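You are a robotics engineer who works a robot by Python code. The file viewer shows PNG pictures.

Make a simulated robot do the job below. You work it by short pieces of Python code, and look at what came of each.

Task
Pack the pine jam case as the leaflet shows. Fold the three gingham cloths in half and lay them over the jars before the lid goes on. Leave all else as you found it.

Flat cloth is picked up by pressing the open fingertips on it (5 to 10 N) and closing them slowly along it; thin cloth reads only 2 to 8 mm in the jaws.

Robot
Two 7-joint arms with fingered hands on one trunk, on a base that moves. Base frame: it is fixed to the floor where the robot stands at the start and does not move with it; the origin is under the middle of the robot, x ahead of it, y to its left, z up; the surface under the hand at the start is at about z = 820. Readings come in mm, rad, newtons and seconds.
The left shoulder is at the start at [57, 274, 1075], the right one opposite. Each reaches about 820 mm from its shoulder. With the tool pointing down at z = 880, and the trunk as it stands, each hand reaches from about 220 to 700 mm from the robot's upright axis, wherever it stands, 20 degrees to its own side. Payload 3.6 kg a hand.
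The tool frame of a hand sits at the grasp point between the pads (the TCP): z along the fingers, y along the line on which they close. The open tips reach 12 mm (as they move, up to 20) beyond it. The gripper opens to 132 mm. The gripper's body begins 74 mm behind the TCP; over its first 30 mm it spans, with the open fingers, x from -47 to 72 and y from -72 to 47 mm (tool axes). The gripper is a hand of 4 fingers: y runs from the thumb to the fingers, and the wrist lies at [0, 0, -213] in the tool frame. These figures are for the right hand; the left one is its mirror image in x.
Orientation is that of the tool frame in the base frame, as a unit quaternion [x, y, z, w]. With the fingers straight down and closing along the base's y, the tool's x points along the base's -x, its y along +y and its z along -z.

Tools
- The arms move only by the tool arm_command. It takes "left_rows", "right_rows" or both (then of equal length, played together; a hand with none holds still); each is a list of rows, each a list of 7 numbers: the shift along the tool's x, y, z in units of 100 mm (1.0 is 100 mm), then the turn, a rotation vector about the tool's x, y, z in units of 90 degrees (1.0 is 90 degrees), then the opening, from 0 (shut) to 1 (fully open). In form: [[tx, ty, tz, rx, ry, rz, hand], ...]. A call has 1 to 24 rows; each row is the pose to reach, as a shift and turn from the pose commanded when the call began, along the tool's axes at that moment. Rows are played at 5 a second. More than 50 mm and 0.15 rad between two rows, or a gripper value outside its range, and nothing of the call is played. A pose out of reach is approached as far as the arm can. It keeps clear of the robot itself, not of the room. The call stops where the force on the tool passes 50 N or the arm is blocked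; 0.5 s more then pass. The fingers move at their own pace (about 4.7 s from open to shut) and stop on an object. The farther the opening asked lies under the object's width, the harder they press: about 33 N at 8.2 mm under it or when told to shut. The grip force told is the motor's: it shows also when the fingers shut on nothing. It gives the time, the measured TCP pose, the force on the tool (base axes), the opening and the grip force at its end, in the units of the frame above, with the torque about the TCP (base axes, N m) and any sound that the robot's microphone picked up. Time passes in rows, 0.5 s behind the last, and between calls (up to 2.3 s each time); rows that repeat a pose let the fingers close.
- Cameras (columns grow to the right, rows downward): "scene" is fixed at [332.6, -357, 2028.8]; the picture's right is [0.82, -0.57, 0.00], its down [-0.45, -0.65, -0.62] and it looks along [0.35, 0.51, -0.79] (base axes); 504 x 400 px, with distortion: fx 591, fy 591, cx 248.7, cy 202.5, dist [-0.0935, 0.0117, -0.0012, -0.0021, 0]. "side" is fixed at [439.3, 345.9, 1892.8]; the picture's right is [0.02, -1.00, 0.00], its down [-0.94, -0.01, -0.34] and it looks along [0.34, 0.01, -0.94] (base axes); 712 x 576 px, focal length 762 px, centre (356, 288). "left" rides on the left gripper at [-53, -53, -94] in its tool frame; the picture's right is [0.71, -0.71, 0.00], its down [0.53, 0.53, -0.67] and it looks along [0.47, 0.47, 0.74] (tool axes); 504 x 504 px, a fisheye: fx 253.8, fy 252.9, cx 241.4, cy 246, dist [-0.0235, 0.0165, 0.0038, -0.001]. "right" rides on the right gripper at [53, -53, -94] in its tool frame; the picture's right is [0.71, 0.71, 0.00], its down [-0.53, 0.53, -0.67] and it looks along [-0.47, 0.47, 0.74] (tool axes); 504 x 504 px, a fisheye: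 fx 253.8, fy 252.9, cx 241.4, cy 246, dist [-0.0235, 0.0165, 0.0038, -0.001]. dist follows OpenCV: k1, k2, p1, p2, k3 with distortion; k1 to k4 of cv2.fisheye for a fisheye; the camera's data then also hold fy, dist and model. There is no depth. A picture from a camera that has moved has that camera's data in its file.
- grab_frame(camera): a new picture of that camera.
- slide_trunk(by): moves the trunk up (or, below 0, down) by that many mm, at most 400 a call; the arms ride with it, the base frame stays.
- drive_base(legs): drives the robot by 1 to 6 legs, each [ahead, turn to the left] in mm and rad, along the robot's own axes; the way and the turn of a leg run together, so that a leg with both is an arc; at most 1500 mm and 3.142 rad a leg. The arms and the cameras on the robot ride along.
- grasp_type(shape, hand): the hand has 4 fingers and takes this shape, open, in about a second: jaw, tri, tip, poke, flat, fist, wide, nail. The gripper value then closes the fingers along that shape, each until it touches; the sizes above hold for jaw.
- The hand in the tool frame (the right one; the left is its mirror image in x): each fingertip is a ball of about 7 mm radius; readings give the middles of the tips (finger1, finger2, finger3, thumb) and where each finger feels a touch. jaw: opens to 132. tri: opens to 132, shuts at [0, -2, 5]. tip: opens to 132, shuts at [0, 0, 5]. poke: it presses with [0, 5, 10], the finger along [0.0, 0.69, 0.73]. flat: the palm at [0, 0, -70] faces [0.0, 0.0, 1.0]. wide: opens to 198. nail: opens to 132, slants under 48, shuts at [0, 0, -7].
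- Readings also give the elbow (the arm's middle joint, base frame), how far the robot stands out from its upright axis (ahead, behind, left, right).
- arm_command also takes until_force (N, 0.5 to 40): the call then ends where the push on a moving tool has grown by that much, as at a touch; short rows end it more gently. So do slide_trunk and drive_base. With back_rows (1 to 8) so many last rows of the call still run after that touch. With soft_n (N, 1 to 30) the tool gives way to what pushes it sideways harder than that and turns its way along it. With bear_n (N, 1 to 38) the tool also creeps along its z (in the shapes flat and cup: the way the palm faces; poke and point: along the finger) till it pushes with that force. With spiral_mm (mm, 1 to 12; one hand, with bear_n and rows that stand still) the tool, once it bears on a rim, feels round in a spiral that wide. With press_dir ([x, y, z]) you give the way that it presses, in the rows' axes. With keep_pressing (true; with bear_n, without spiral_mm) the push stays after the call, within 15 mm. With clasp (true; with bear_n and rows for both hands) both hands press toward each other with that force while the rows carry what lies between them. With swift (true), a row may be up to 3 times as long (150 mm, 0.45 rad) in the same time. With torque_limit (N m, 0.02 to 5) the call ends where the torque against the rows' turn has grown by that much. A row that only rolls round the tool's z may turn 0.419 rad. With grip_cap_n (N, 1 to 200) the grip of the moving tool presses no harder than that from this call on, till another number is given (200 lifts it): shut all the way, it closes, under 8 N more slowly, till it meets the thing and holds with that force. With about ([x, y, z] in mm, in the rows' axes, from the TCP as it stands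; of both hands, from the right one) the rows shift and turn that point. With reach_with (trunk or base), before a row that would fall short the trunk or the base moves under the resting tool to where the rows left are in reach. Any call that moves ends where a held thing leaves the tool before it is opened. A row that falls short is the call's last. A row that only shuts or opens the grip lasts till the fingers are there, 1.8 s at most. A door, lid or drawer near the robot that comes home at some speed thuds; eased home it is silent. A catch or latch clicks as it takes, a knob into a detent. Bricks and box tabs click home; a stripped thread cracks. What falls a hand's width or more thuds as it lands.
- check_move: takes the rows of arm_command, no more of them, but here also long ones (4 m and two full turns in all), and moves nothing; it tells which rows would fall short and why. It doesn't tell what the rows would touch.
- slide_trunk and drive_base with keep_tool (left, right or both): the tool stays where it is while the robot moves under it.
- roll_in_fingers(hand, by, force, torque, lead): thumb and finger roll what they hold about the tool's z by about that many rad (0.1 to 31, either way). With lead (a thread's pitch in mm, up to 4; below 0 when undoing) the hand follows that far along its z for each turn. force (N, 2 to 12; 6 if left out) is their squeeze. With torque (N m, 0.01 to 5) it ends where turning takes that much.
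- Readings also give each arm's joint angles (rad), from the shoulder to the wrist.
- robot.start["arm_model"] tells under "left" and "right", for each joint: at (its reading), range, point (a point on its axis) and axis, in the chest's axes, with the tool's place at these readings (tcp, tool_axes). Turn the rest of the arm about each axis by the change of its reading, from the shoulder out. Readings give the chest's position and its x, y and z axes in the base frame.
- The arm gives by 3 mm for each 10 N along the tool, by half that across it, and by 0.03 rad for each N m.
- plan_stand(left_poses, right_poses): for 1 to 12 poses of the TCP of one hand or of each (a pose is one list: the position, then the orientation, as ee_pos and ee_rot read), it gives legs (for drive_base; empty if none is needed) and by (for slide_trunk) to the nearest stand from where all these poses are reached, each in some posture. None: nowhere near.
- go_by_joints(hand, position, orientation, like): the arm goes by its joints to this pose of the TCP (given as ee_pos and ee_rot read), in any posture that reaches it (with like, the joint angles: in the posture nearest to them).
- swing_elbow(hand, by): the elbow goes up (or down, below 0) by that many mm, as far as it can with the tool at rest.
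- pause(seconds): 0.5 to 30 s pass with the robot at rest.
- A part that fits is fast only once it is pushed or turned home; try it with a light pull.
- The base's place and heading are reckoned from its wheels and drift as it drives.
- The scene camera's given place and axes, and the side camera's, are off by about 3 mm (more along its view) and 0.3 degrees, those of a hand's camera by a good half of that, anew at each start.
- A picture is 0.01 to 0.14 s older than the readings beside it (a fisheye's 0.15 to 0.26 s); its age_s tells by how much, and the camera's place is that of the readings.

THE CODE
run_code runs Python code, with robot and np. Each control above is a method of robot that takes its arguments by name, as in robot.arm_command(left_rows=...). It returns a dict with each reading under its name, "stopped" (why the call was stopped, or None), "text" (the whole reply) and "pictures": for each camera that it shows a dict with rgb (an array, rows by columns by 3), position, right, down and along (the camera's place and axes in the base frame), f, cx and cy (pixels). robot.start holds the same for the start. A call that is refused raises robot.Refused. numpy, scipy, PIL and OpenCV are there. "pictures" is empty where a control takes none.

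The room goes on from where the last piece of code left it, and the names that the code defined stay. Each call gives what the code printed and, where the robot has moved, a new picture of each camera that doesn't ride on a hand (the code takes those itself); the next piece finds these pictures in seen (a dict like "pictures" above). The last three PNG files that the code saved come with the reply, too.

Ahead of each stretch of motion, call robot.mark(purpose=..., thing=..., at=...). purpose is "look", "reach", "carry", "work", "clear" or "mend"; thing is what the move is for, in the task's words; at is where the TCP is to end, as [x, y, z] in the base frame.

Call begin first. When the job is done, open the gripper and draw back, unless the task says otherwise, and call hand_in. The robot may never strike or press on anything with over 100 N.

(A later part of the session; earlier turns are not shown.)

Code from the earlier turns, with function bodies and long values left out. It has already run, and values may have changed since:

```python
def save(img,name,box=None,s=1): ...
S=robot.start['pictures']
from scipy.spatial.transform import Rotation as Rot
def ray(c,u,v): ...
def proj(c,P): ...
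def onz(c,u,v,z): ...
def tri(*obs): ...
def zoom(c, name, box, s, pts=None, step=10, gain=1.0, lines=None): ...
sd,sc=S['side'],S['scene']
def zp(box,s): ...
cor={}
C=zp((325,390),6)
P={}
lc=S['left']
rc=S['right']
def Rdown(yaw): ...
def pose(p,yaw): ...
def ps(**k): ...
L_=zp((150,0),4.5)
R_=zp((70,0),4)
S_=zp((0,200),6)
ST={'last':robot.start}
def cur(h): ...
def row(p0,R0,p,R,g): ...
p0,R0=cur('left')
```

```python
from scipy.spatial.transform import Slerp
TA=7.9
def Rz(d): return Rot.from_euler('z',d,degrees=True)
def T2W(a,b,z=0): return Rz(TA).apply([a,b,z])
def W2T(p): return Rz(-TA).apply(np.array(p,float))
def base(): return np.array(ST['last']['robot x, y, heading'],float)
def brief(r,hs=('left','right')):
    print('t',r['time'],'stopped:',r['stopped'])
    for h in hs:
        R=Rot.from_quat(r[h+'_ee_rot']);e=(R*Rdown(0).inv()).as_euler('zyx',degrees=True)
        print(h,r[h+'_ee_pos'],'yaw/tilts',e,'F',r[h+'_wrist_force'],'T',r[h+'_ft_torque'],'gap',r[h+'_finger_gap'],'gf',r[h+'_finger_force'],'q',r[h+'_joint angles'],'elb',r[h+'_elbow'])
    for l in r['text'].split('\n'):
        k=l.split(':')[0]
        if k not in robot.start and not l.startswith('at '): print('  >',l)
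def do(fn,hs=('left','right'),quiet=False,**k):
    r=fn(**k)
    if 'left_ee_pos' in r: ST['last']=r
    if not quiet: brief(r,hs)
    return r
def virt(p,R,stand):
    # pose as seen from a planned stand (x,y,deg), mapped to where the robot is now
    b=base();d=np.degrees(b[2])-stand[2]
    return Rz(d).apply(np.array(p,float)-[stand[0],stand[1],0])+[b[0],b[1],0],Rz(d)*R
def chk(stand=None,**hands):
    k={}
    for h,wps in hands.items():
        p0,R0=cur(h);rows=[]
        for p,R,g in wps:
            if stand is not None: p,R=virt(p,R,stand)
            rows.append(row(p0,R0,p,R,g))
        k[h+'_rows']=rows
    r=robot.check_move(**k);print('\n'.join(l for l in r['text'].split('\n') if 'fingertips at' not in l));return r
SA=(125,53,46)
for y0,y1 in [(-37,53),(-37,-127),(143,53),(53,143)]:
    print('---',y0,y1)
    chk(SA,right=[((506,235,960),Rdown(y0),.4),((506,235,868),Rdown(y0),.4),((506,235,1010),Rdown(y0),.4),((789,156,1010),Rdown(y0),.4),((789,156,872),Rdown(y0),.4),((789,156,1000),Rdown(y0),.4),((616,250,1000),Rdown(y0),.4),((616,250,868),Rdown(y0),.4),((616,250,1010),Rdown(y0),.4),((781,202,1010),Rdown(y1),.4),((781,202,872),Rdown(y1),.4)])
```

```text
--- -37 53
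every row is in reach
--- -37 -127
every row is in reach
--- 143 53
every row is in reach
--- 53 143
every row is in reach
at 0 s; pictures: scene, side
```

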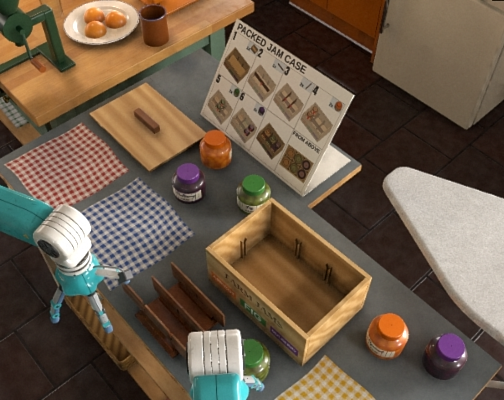

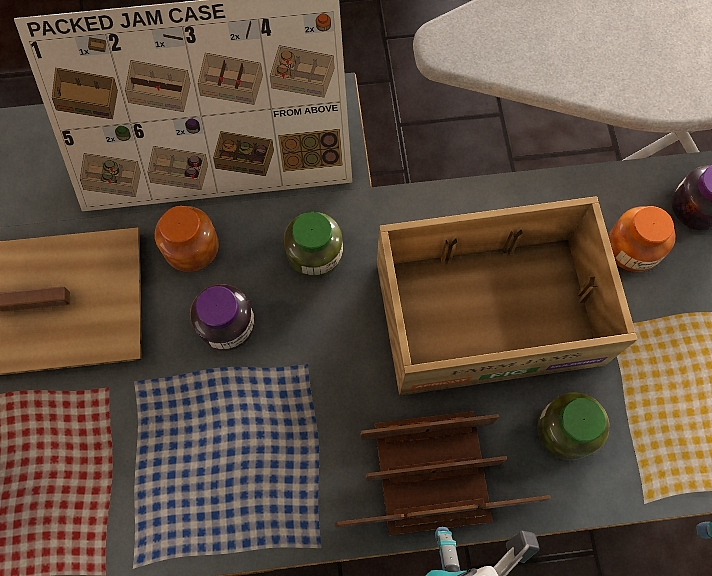

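```python
def plan(hands,v=42,w=0.135,blend=2.0):
    """hands: {h:[(p,R,g[,v]),...]} same count of waypoints; returns absolute poses per row"""
    names=list(hands);n=len(hands[names[0]])
    K={};T=[0.]
    for h in names:
        p0,R0=cur(h);g0=ST.get('g_'+h,1.0)
        K[h]=[np.r_[p0,0,0,0,g0]]
        for wp in hands[h]:
            K[h].append(np.r_[wp[0],(wp[1]*R0.inv()).as_rotvec(),wp[2]])
        K[h]=np.array(K[h])
    for i in range(n):
        d=0
        for h in names:
            vv=hands[h][i][3] if len(hands[h][i])>3 else v
            e=K[h][i+1]-K[h][i];d=max(d,np.linalg.norm(e[:3])/vv,np.linalg.norm(e[3:6])/w,abs(e[6])/0.05*ST.get('gripwait',1))
        T.append(T[-1]+max(d,0.05))
    T=np.array(T);N=int(np.ceil(T[-1]+blend));T*=(N-blend)/T[-1]
    out={}
    for h in names:
        R0=cur(h)[1];o=[]
        for k in range(1,N+1):
            ts=np.linspace(k-blend,k,21)
            x=np.array([np.interp(ts,T,K[h][:,j]).mean() for j in range(7)])
            if k==N: x=K[h][-1]
            o.append((x[:3],Rot.from_rotvec(x[3:6])*R0,float(np.clip(x[6],0,1))))
        out[h]=o
    return out
def play(out,quiet=False,dry=False,**kw):
    names=list(out);N=len(out[names[0]])
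    nc=int(np.ceil(N/24));per=int(np.ceil(N/nc))
    ref={h:cur(h) for h in names}
    if dry:
        st=max(1,int(np.ceil(N/23)))
        return chk(**{h:(out[h][::-st])[::-1] for h in names})
    for s in range(0,N,per):
        k={h+'_rows':[row(*ref[h],*q) for q in out[h][s:s+per]] for h in names}
        r=do(robot.arm_command,hs=names,quiet=True,**k,**kw)
        for h in names:
            q=out[h][min(s+per,N)-1];ref[h]=(q[0],q[1]);ST['g_'+h]=q[2]
        if r['stopped']: break
    if not quiet:
        print('rows',N);brief(r,names)
    return r
def go(h,wps,v=42,w=0.135,blend=2.0,**kw): return play(plan({h:wps},v,w,blend),**kw)
def snap(n):
    r=robot.grab_frame(camera=n);return r['pictures'][n]
robot.mark(purpose='reach',thing='long divider',at=[506,235,868])
r=do(robot.drive_base,legs=[[138,0.80]]);print(base(),r['stands out'],r['chest position'])
rc1=snap('right');save(rc1['rgb'],'a.png',None,2)
```

```text
t 3.1 stopped: None
left [237.6, 483.7, 1054.6] yaw/tilts [45.5  0.3 -0.1] F [0.1, 0.0, 0.0] T [0.0, 0.01, 0.0] gap 132.0 gf 0.0 q [1.981, 1.321, -1.335, 1.943, -1.038, 1.721, -0.49] elb [-40.9, 538.9, 1212.8]
right [531.7, 317.5, 1094.9] yaw/tilts [45.7  0.1  0.3] F [-0.2, -0.1, 0.1] T [0.01, -0.03, 0.01] gap 132.0 gf 0.0 q [2.201, 0.689, -1.522, 1.267, 2.171, -1.695, -0.525] elb [584.0, 36.1, 1256.0]
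[145.4  28.1   0.8] [550.0, 260.0, 560.0, 380.0] [158.9, 40.2, 1049.3]
at 3 s; pictures: scene, side, a.png
```

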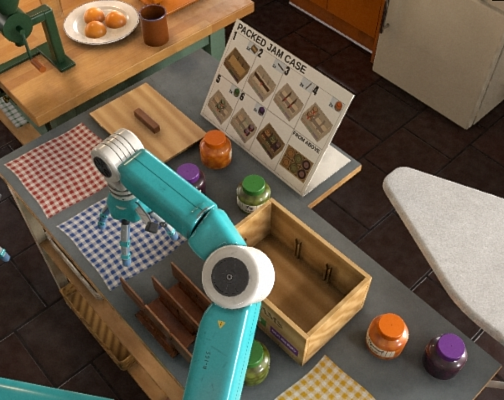

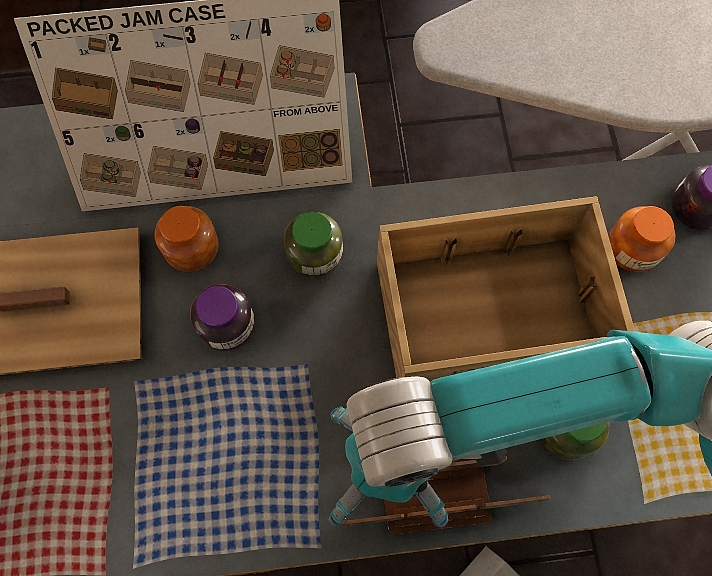

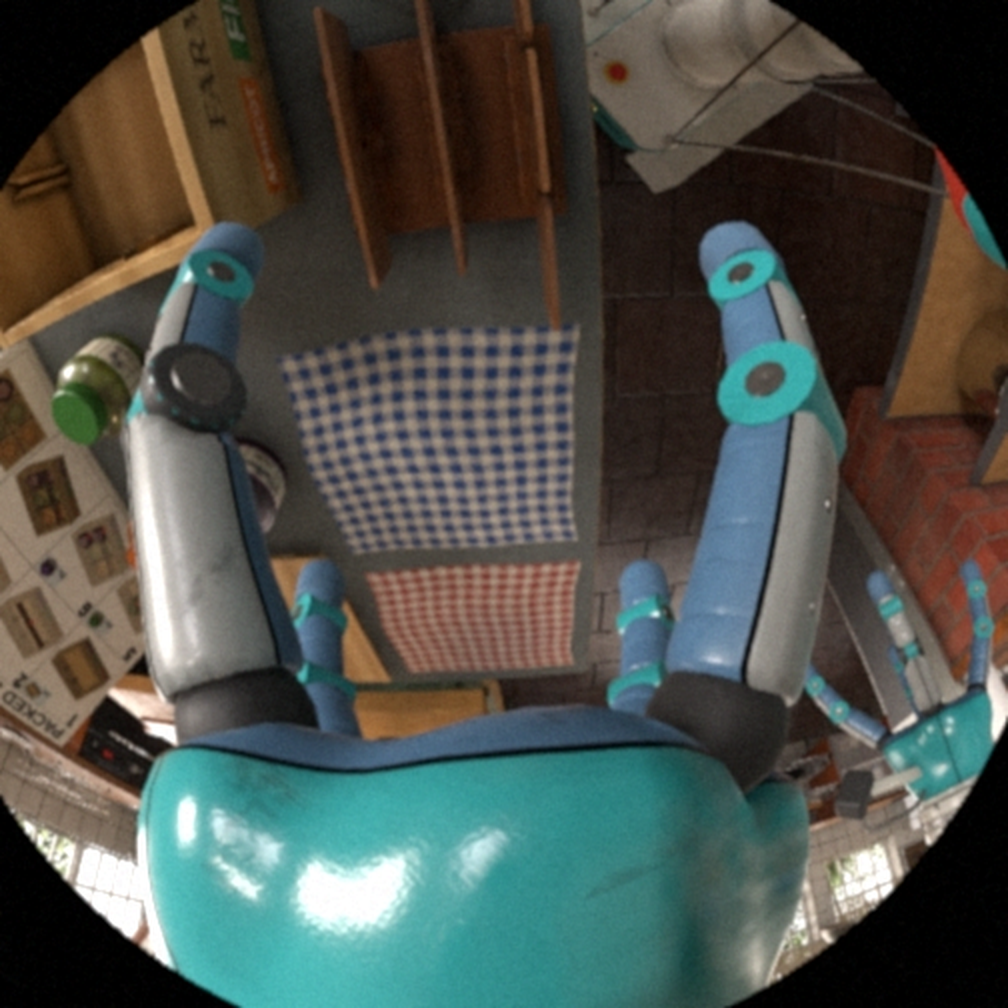

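```python
pts=[cor['FL'],cor['NL'],(486.9,373,877),(524.6,97.1,877),(603.2,342.3,877),(628.7,158.1,877),(548.2,334.8,877),(574,150.4,877),P['G1'],(703,420.9,820),(675,671,820),(454,393,820),(428.3,641.6,820)]
zoom(rc1,'a.png',(0,0,340,300),4,pts=pts,gain=1.5)
lc1=snap('left');zoom(lc1,'b.png',(0,0,504,504),2.5,gain=1.5,step=20)
for q in [(1620/2.5/1,0)]: pass
for q in [(660,835),(655,740),(725,680),(790,690)]: print('brick floor',onz(S['left'],q[0]/2.5,q[1]/2.5,0))
for q in [(845,480),(850,395),(960,690)]: print('brick floor2',onz(rc1,q[0]/2,q[1]/2,0))
```

```text
brick floor [-1242.   1598.4    -0. ]
brick floor [-759.6 1194.     0. ]
brick floor [-694.8  875.7    0. ]
brick floor [-870.3  770.9    0. ]
brick floor2 [-854.4 1248.1    0. ]
brick floor2 [-676.2  881.6    0. ]
brick floor2 [-5249.3  4500.      0. ]
at 3 s; pictures: a.png, b.png
```

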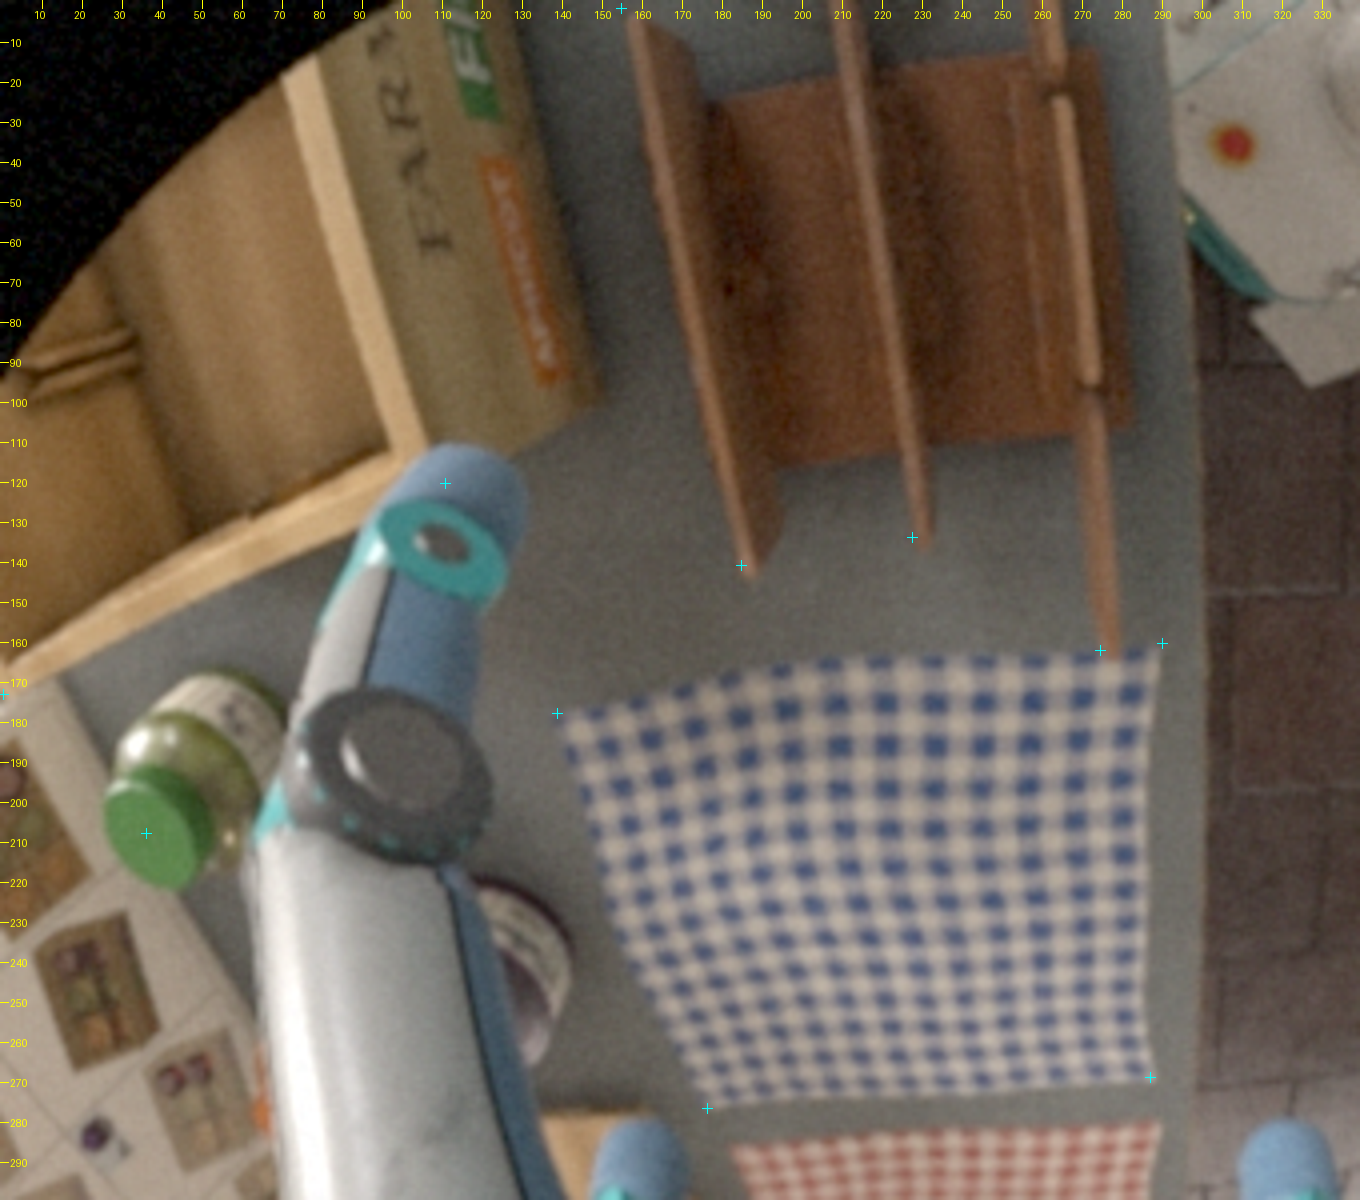

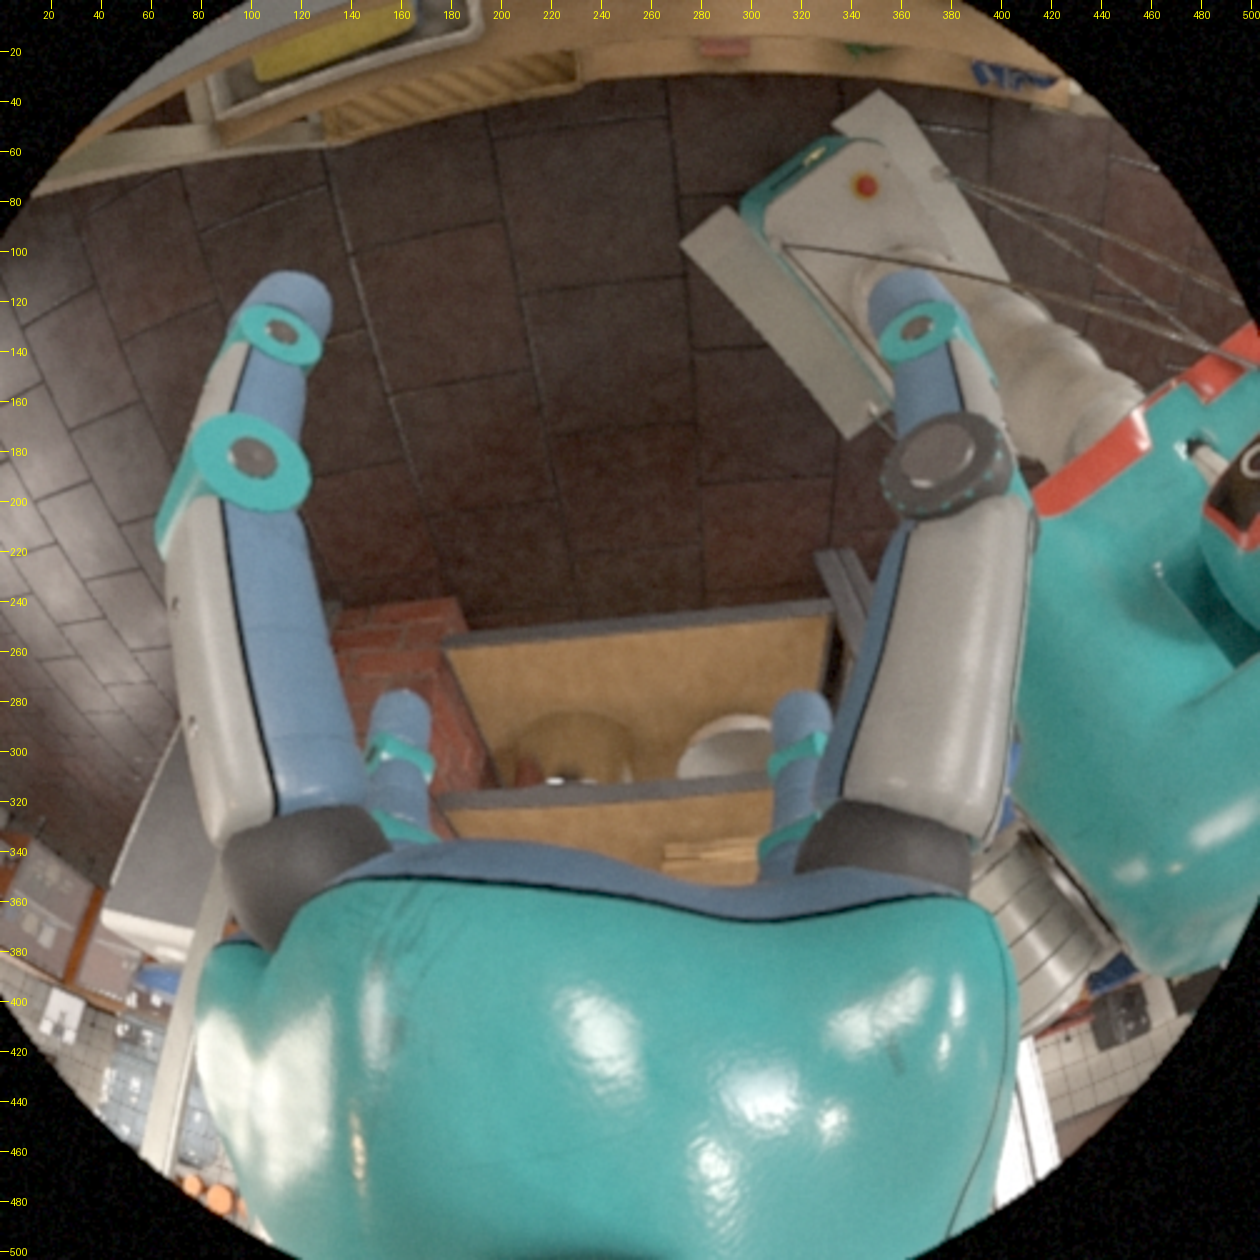

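```python
for z in (100,200): print('rear shelf',z,onz(lc1,177,254,z),onz(lc1,332,239,z),onz(lc1,327,220,0))
robot.mark(purpose='reach',thing='long divider',at=[503,236,868])
r=go('right',[((503,236,935),Rdown(-37.1),0.34)])
rc2=snap('right');zoom(rc2,'a.png',(0,0,504,400),2.8,gain=1.5,step=20)
print(r['right_fingertips'])
```

```text
rear shelf 100 [-703.4  851.7  100. ] [-580.1  -42.6  100. ] [-519.5  -24.9    0. ]
rear shelf 200 [-606.3  816.7  200. ] [-494.8    7.7  200. ] [-519.5  -24.9    0. ]
rows 16
t 7.4 stopped: None
right [502.1, 235.1, 936.6] yaw/tilts [-37.   -0.    0.1] F [0.4, 0.0, 0.1] T [0.0, 0.07, 0.0] gap 44.5 gf 0.0 q [2.239, 0.857, -1.887, 1.955, 2.128, -1.126, 1.154] elb [609.1, -11.0, 1261.0]
  > right joints allow a turn about the tool's z of: [2.443, -4.363]
[[29.6, -0.2, 5.9], [-0.1, 28.7, 4.9], [-29.3, 0.5, 5.1], [0.3, -29.1, 4.7]]
at 7 s; pictures: scene, side, a.png
```

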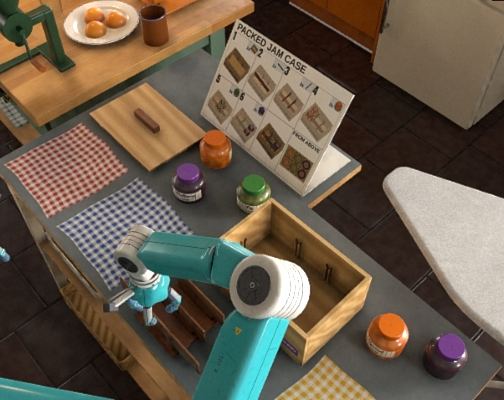

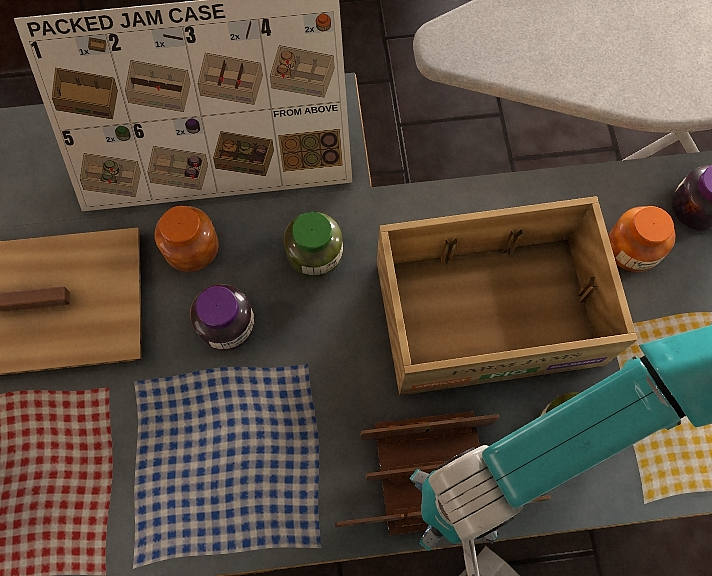

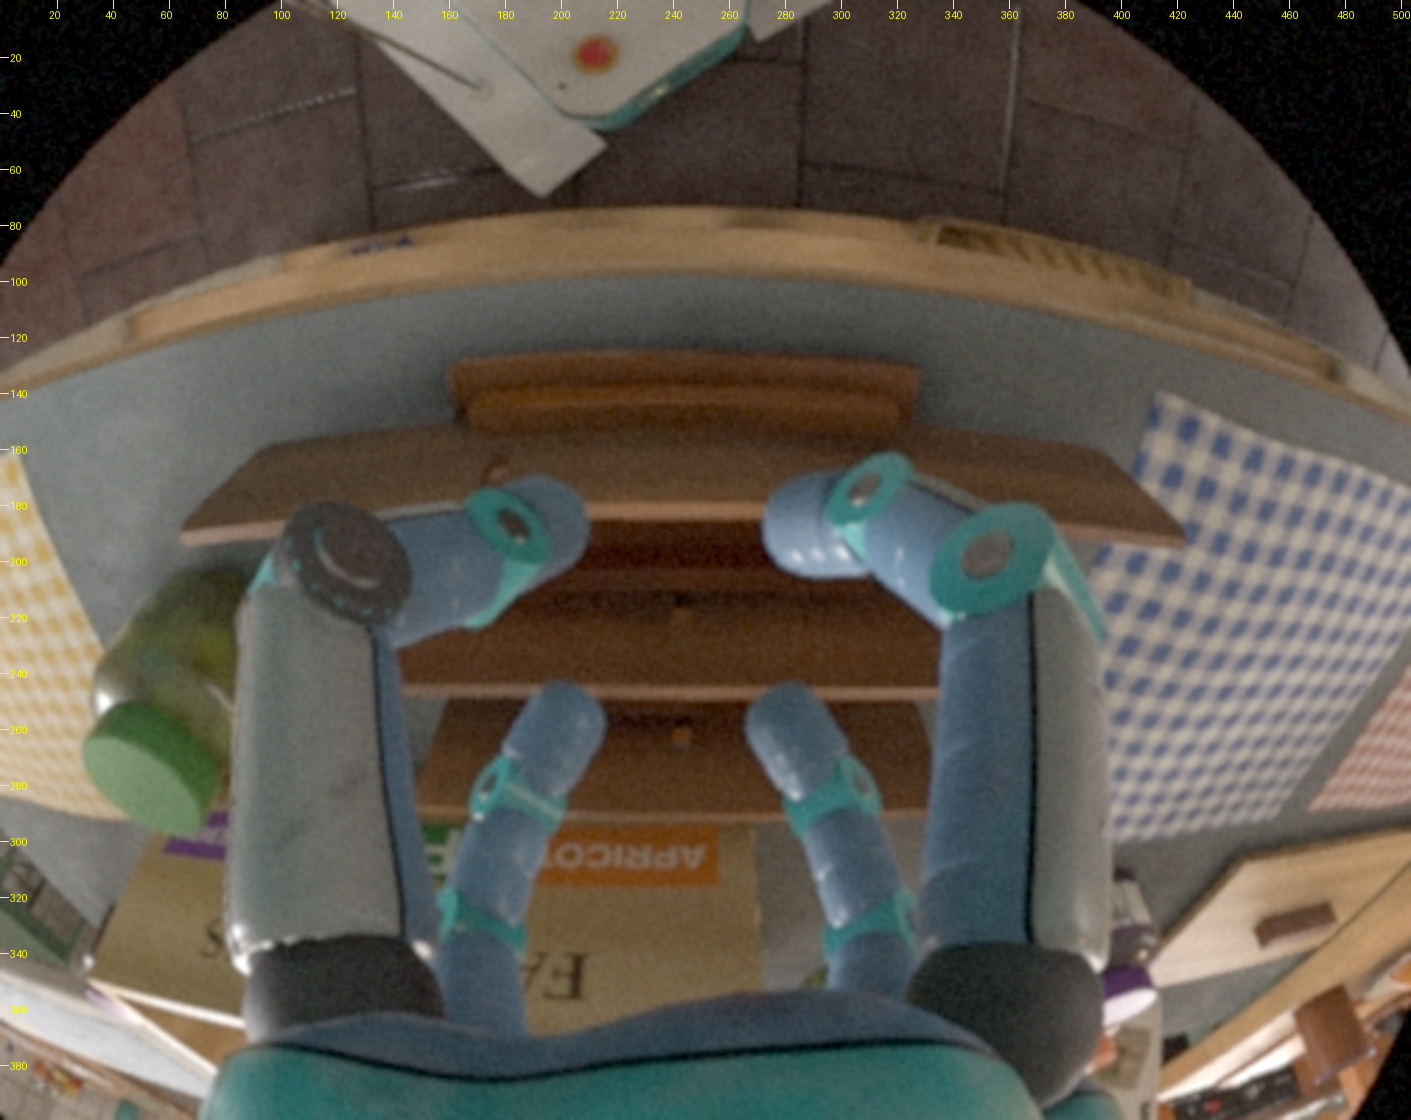

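```python
def tips(r,h):
    return Rot.from_quat(r[h+'_ee_rot']).apply(np.array(r[h+'_fingertips']))+r[h+'_ee_pos']
zoom(rc2,'a.png',(50,110,250,290),7,gain=1.8,pts=tips(ST['last'],'right'))
zoom(rc2,'b.png',(240,110,440,290),7,gain=1.8,pts=tips(ST['last'],'right'))
```

```text
at 7 s; pictures: a.png, b.png
```

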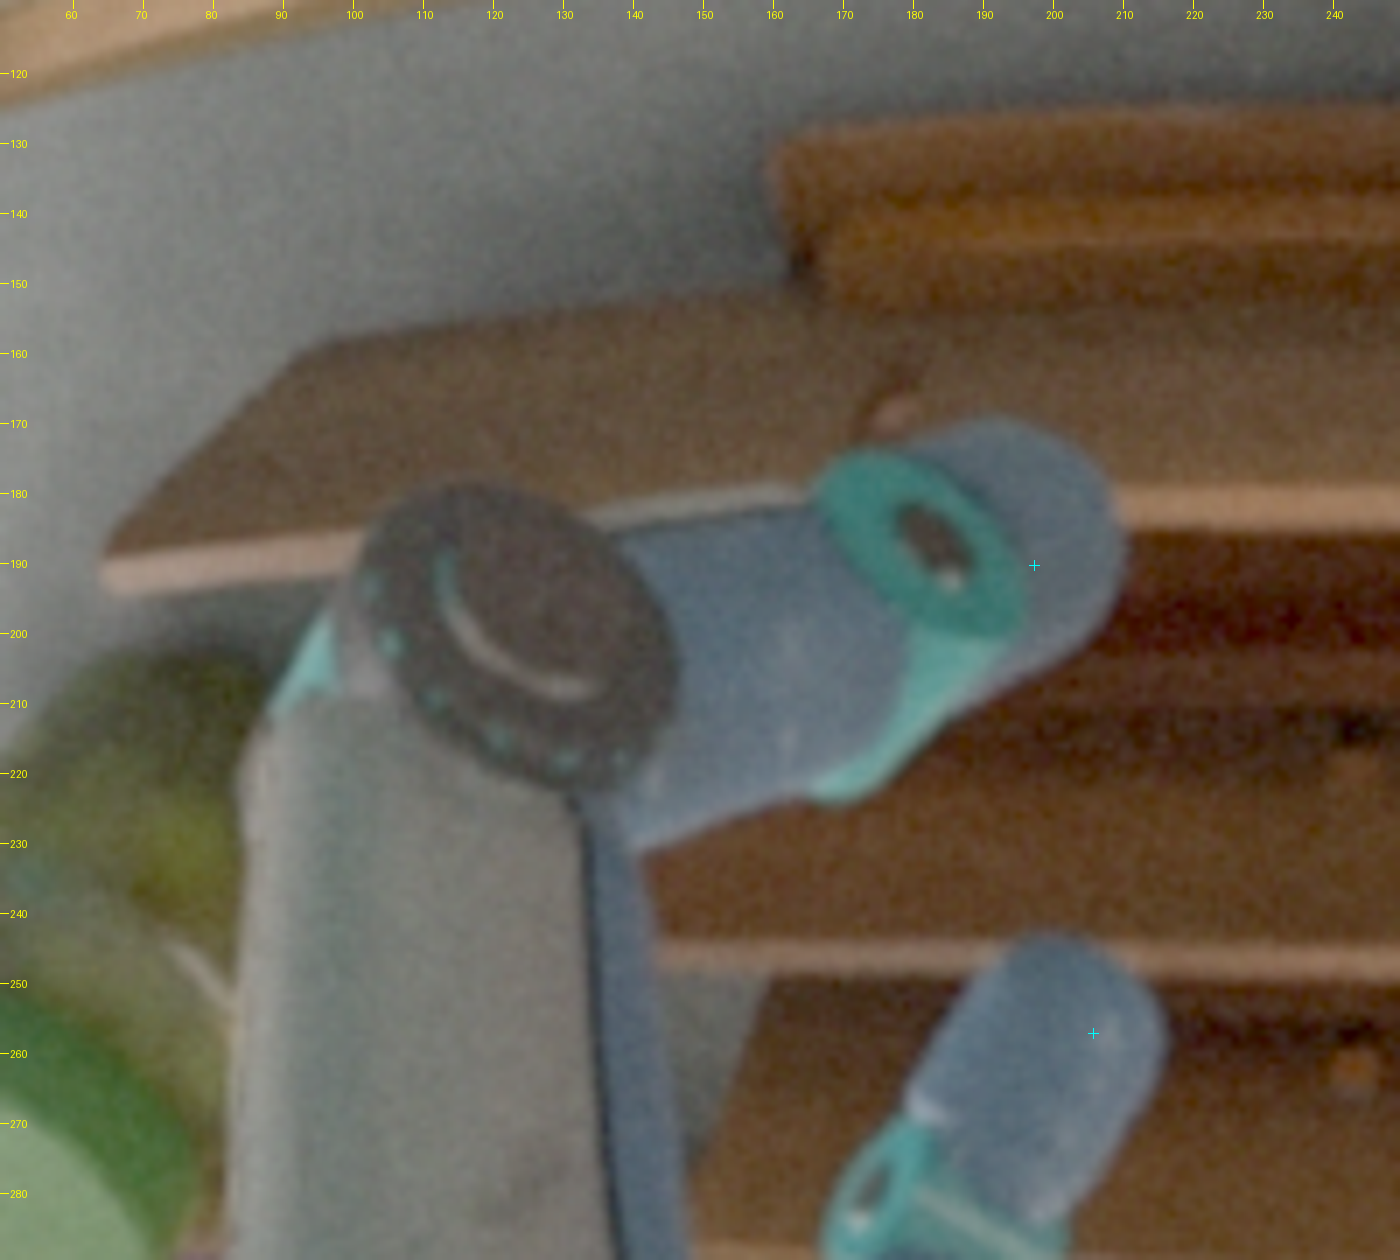

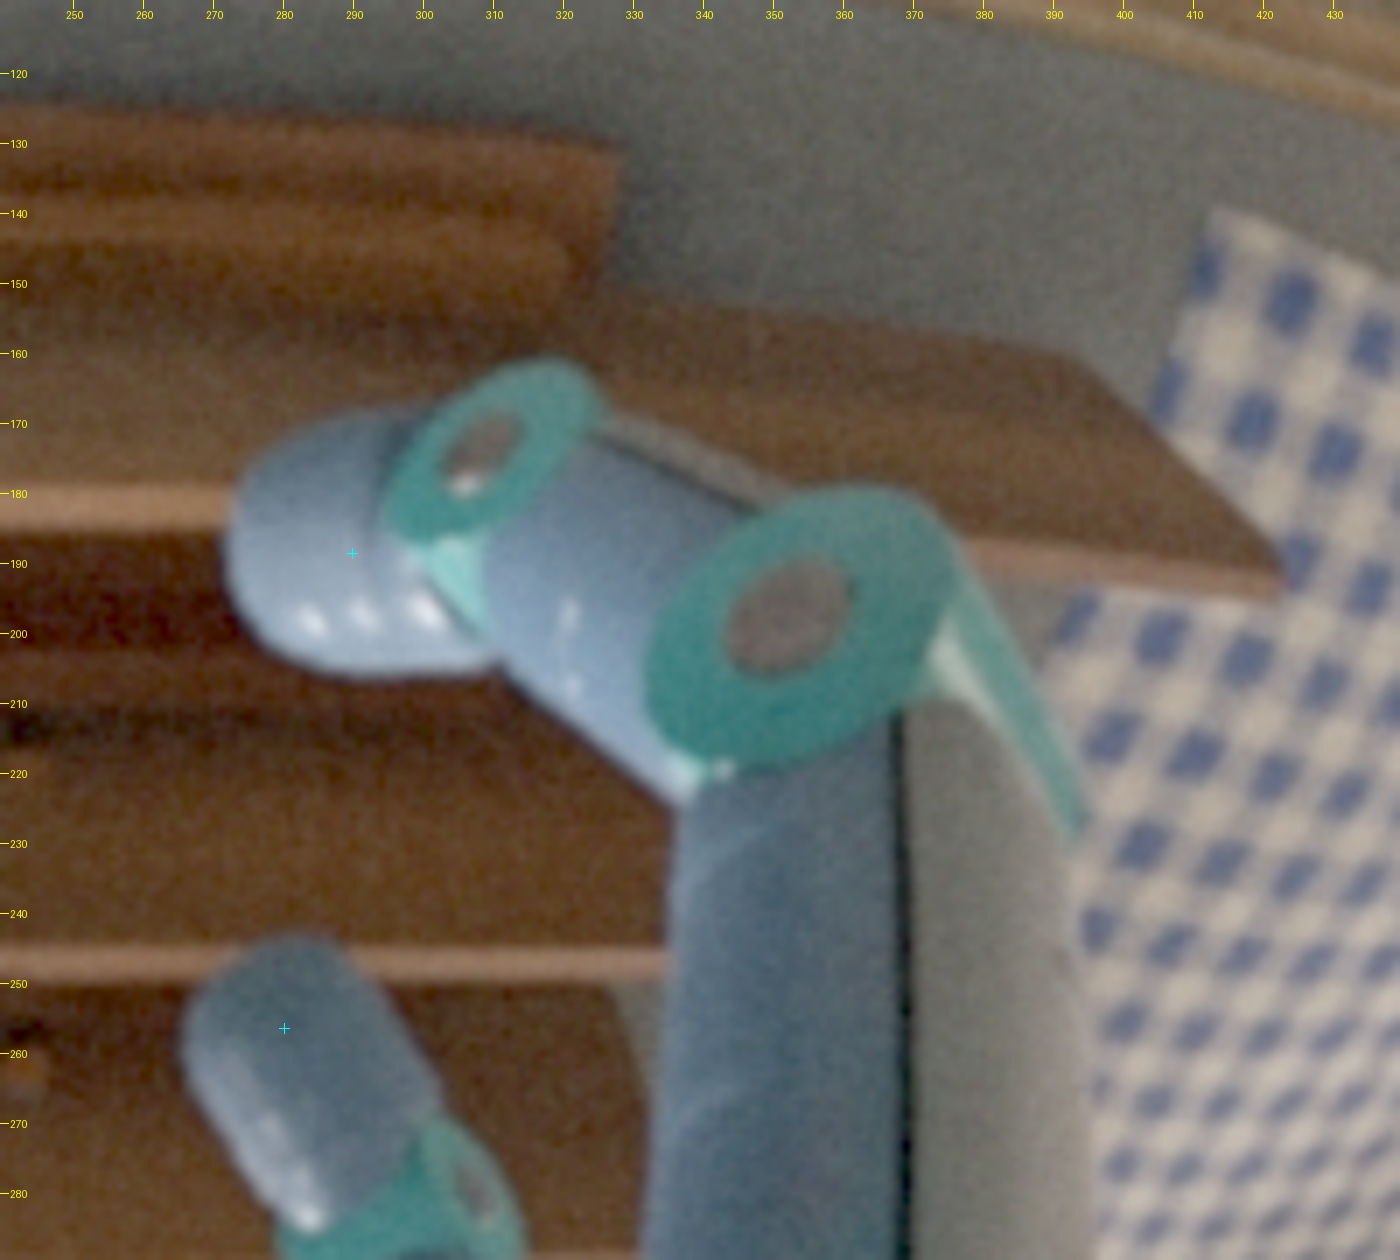

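```python
OFF={'right':np.array([1.2,0.3,0]),'left':np.zeros(3)}
def fix(c,h):
    c=dict(c);o=OFF[h];c['position']=np.array(c['position'])+o[0]*c['right']+o[1]*c['down']+o[2]*c['along'];return c
def hsnap(h):
    c=fix(snap(h),h);c['tcp']=cur(h);return c
r1=fix(rc1,'right');r2=fix(rc2,'right')
print(tri((r1,277.3,164),(r2,422.9,192.8)))
for z in (868,872,876,880):
    a=onz(r2,63.8,191.6,z);b=onz(r2,422.9,192.8,z);d=b-a
    a_=onz(sd,*C(1354,640),z);b_=onz(sd,*C(63,802),z)
    print(z,(a+b)/2,np.linalg.norm(d),np.degrees(np.arctan2(d[1],d[0]))-90,'side len',np.linalg.norm(a_-b_),(a_+b_)/2, 'mid',onz(r2,243,181.8,z),'thick',np.linalg.norm(onz(r2,243,178.3,z)-onz(r2,243,185.2,z)))
for z in (820,824,828,832):
    a=onz(r2,95.2,158.4,z);b=onz(r2,393.1,160.2,z);d=b-a;print('bot',z,(a+b)/2,np.linalg.norm(d))
print('blue corner',tri((r1,289.3,161.3),(r2,412.5,138.3)))
print('table edge',[W2T(onz(r2,u,v,820)) for u,v in [(243,97.5),(100,112)]])
print('shelf',[W2T(onz(r2,243,73.5,z)) for z in (100,150,480)],'corner',W2T(onz(r2,193,69.5,115)))
```

```text
(array([482.3, 373.3, 885.8]), array([1.3, 1.3]))
868 [509.3 239.5 868. ] 310.1191690755833 7.791673879797216 side len 281.87056239514664 [506.3 234.1 868. ] mid [510.6 237.9 868. ] thick 5.6286896925225935
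872 [507.3 239.1 872. ] 302.45258601073584 7.791673879797216 side len 280.77036503997437 [506.1 234.5 872. ] mid [508.5 237.6 872. ] thick 5.489540548009564
876 [505.3 238.8 876. ] 294.7860029458883 7.791673879797216 side len 279.670167684802 [505.8 234.9 876. ] mid [506.5 237.3 876. ] thick 5.350391403496483
880 [503.3 238.4 880. ] 287.1194198810408 7.791673879797202 side len 278.5699703296297 [505.6 235.4 880. ] mid [504.4 236.9 880. ] thick 5.211242258983397
bot 820 [501.1 239.3 820. ] 290.4186307641573
bot 824 [499.7 239.1 824. ] 284.88165495605006
bot 828 [498.3 238.8 828. ] 279.34467914794277
bot 832 [496.9 238.5 832. ] 273.80770333983554
blue corner (array([453.3, 396.1, 818.9]), array([0.6, 0.6]))
table edge [array([484.5, 165.6, 820. ]), array([484.1,  39.9, 820. ])]
shelf [array([497.6, 171.2, 100. ]), array([495.3, 170.8, 150. ]), array([479.9, 168.2, 480. ])] corner [475.1   2.6 115. ]
at 7 s; pictures: none, as the robot has not moved
```

```python
def grip(h,g,n=2,**kw):
    hs=[h] if isinstance(h,str) else list(h)
    r=do(robot.arm_command,hs=hs,**{x+'_rows':[[0,0,0,0,0,0,g]]*n for x in hs},**kw)
    for x in hs: ST['g_'+x]=g;print(x,r[x+'_fingertips'])
    return r
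robot.mark(purpose='reach',thing='long divider',at=[501,238,877])
r=go('right',[((501.3,237.8,905),Rdown(-37.2),0.30),((501.3,237.8,877),Rdown(-37.2),0.27)],v=22)
r=grip('right',0.0,2)
rc3=hsnap('right');zoom(rc3,'a.png',(0,60,504,400),2.8,gain=1.6,step=20)
```

```text
rows 5
t 8.7 stopped: None
right [501.9, 238.1, 876.8] yaw/tilts [-37.6   0.   -0. ] F [-0.1, -0.1, 0.2] T [0.01, 0.01, 0.01] gap 34.3 gf 0.0 q [2.14, 0.789, -1.937, 1.972, 2.004, -1.012, 1.232] elb [615.8, 13.2, 1233.9]
  > right joints allow a turn about the tool's z of: [2.443, -4.363]
t 10.7 stopped: None
right [501.9, 238.0, 877.1] yaw/tilts [-37.4   0.   -0. ] F [0.1, 0.0, 0.0] T [-0.02, 0.02, 0.01] gap 2.7 gf 33.3 q [2.142, 0.791, -1.937, 1.974, 2.004, -1.012, 1.232] elb [616.8, 12.9, 1234.1]
  > left_mean force: [0.06, 0.08, -0.22]
  > right_mean force: [0.07, -0.02, 0.38]
  > right_touch: [[4.4, 1.6, 8.1], [3.2, 6.4, 7.5], [-7.2, -4.3, 6.9], [-0.6, -4.1, 5.4]]
  > right joints allow a turn about the tool's z of: [2.443, -4.363]
right [[7.3, -0.5, 4.8], [0.6, 8.9, 4.5], [-8.7, 0.0, 5.3], [-0.4, -5.7, 4.9]]
at 11 s; pictures: scene, side, a.png
```

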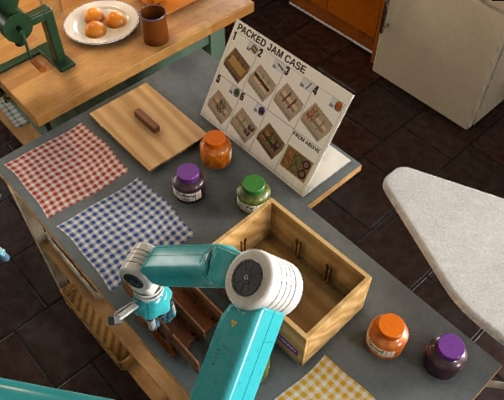

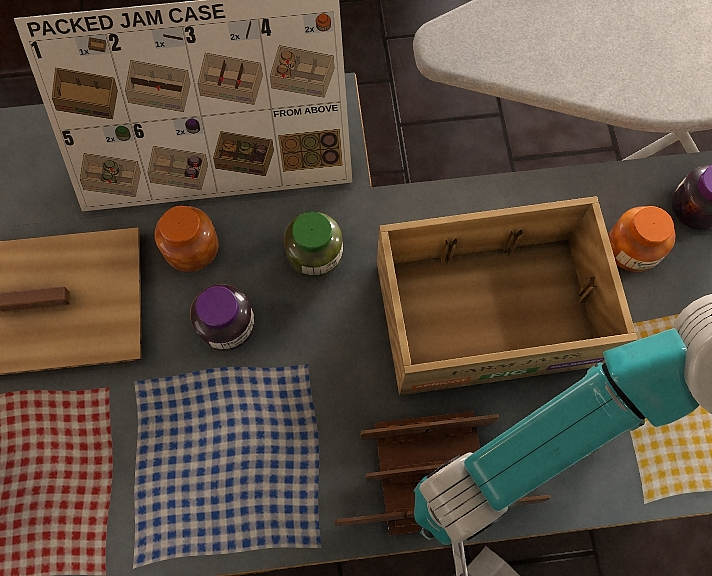

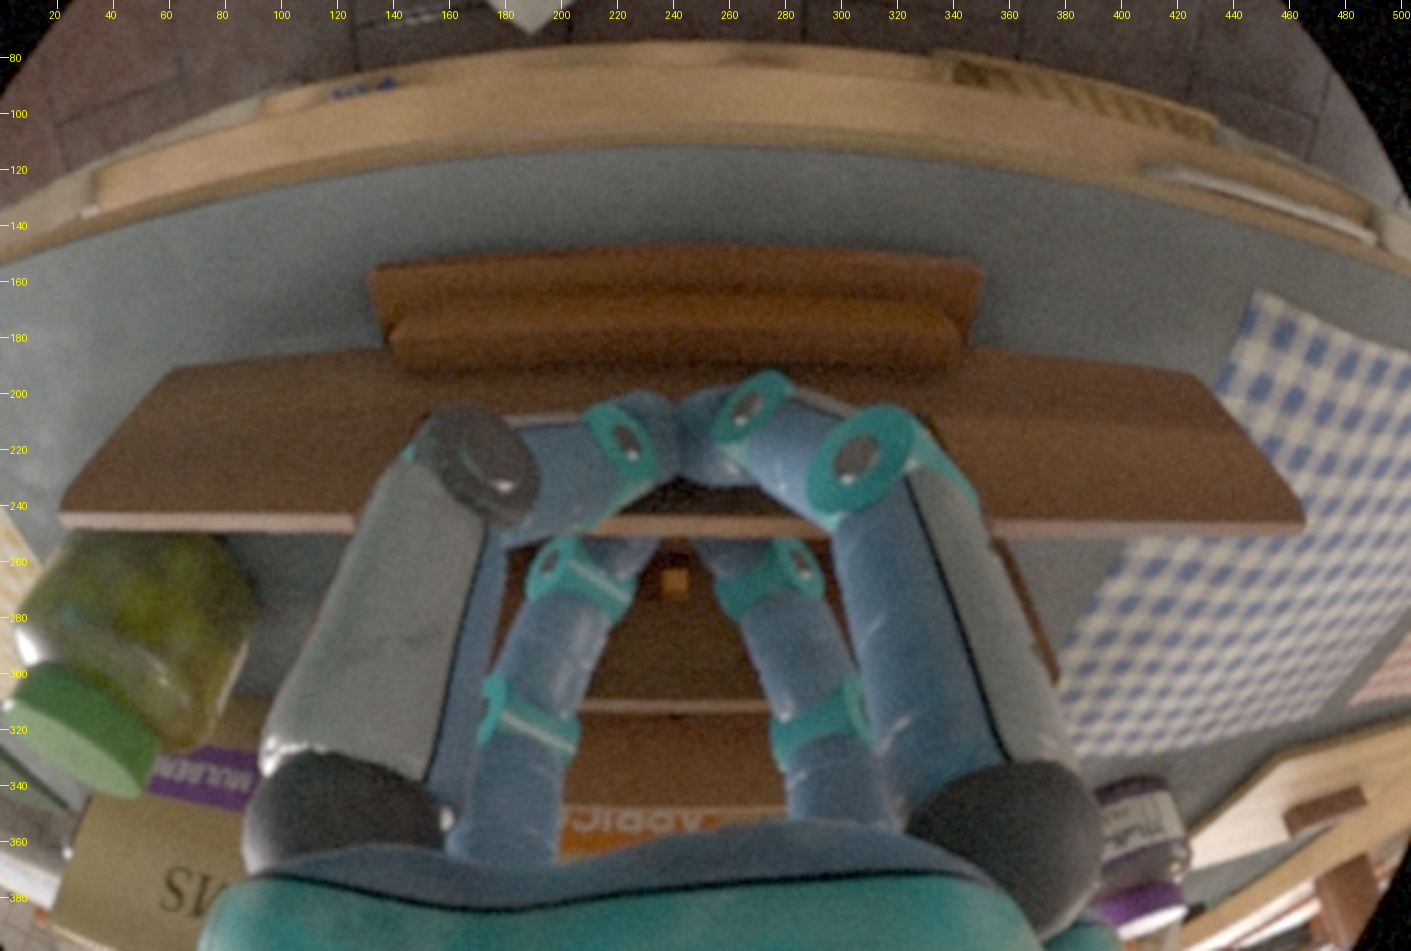

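```python
robot.mark(purpose='carry',thing='long divider',at=[786,158,877])
r=go('right',[((501.5,238,915),Rdown(-37.3),0,18),((520,233,1000),Rdown(-37.2),0),((600,211,1030),Rdown(-36.6),0),((786,158.5,1025),Rdown(-35.7),0)],v=40)
rc4=hsnap('right');zoom(rc4,'a.png',(0,0,504,400),2.8,gain=1.5,step=20)
sd4=snap('side');zoom(sd4,'b.png',(365,150,675,405),4.5,gain=1.3)
```

```text
rows 14
t 14.1 stopped: None
right [786.1, 159.3, 1024.7] yaw/tilts [-35.5   0.1  -0.2] F [-0.3, 0.1, -0.3] T [-0.02, -0.03, 0.0] gap 2.9 gf 32.8 q [2.107, 1.173, -1.916, 1.265, 2.121, -1.566, 0.243] elb [656.1, -99.7, 1226.9]
  > right_touch: [[5.2, 1.5, 8.2], [3.4, 7.4, 6.5], [-7.6, -3.0, 6.9], [-1.5, -3.7, 5.4]]
  > right joints allow a turn about the tool's z of: [2.967, -3.316]
at 14 s; pictures: scene, side, a.png, b.png
```

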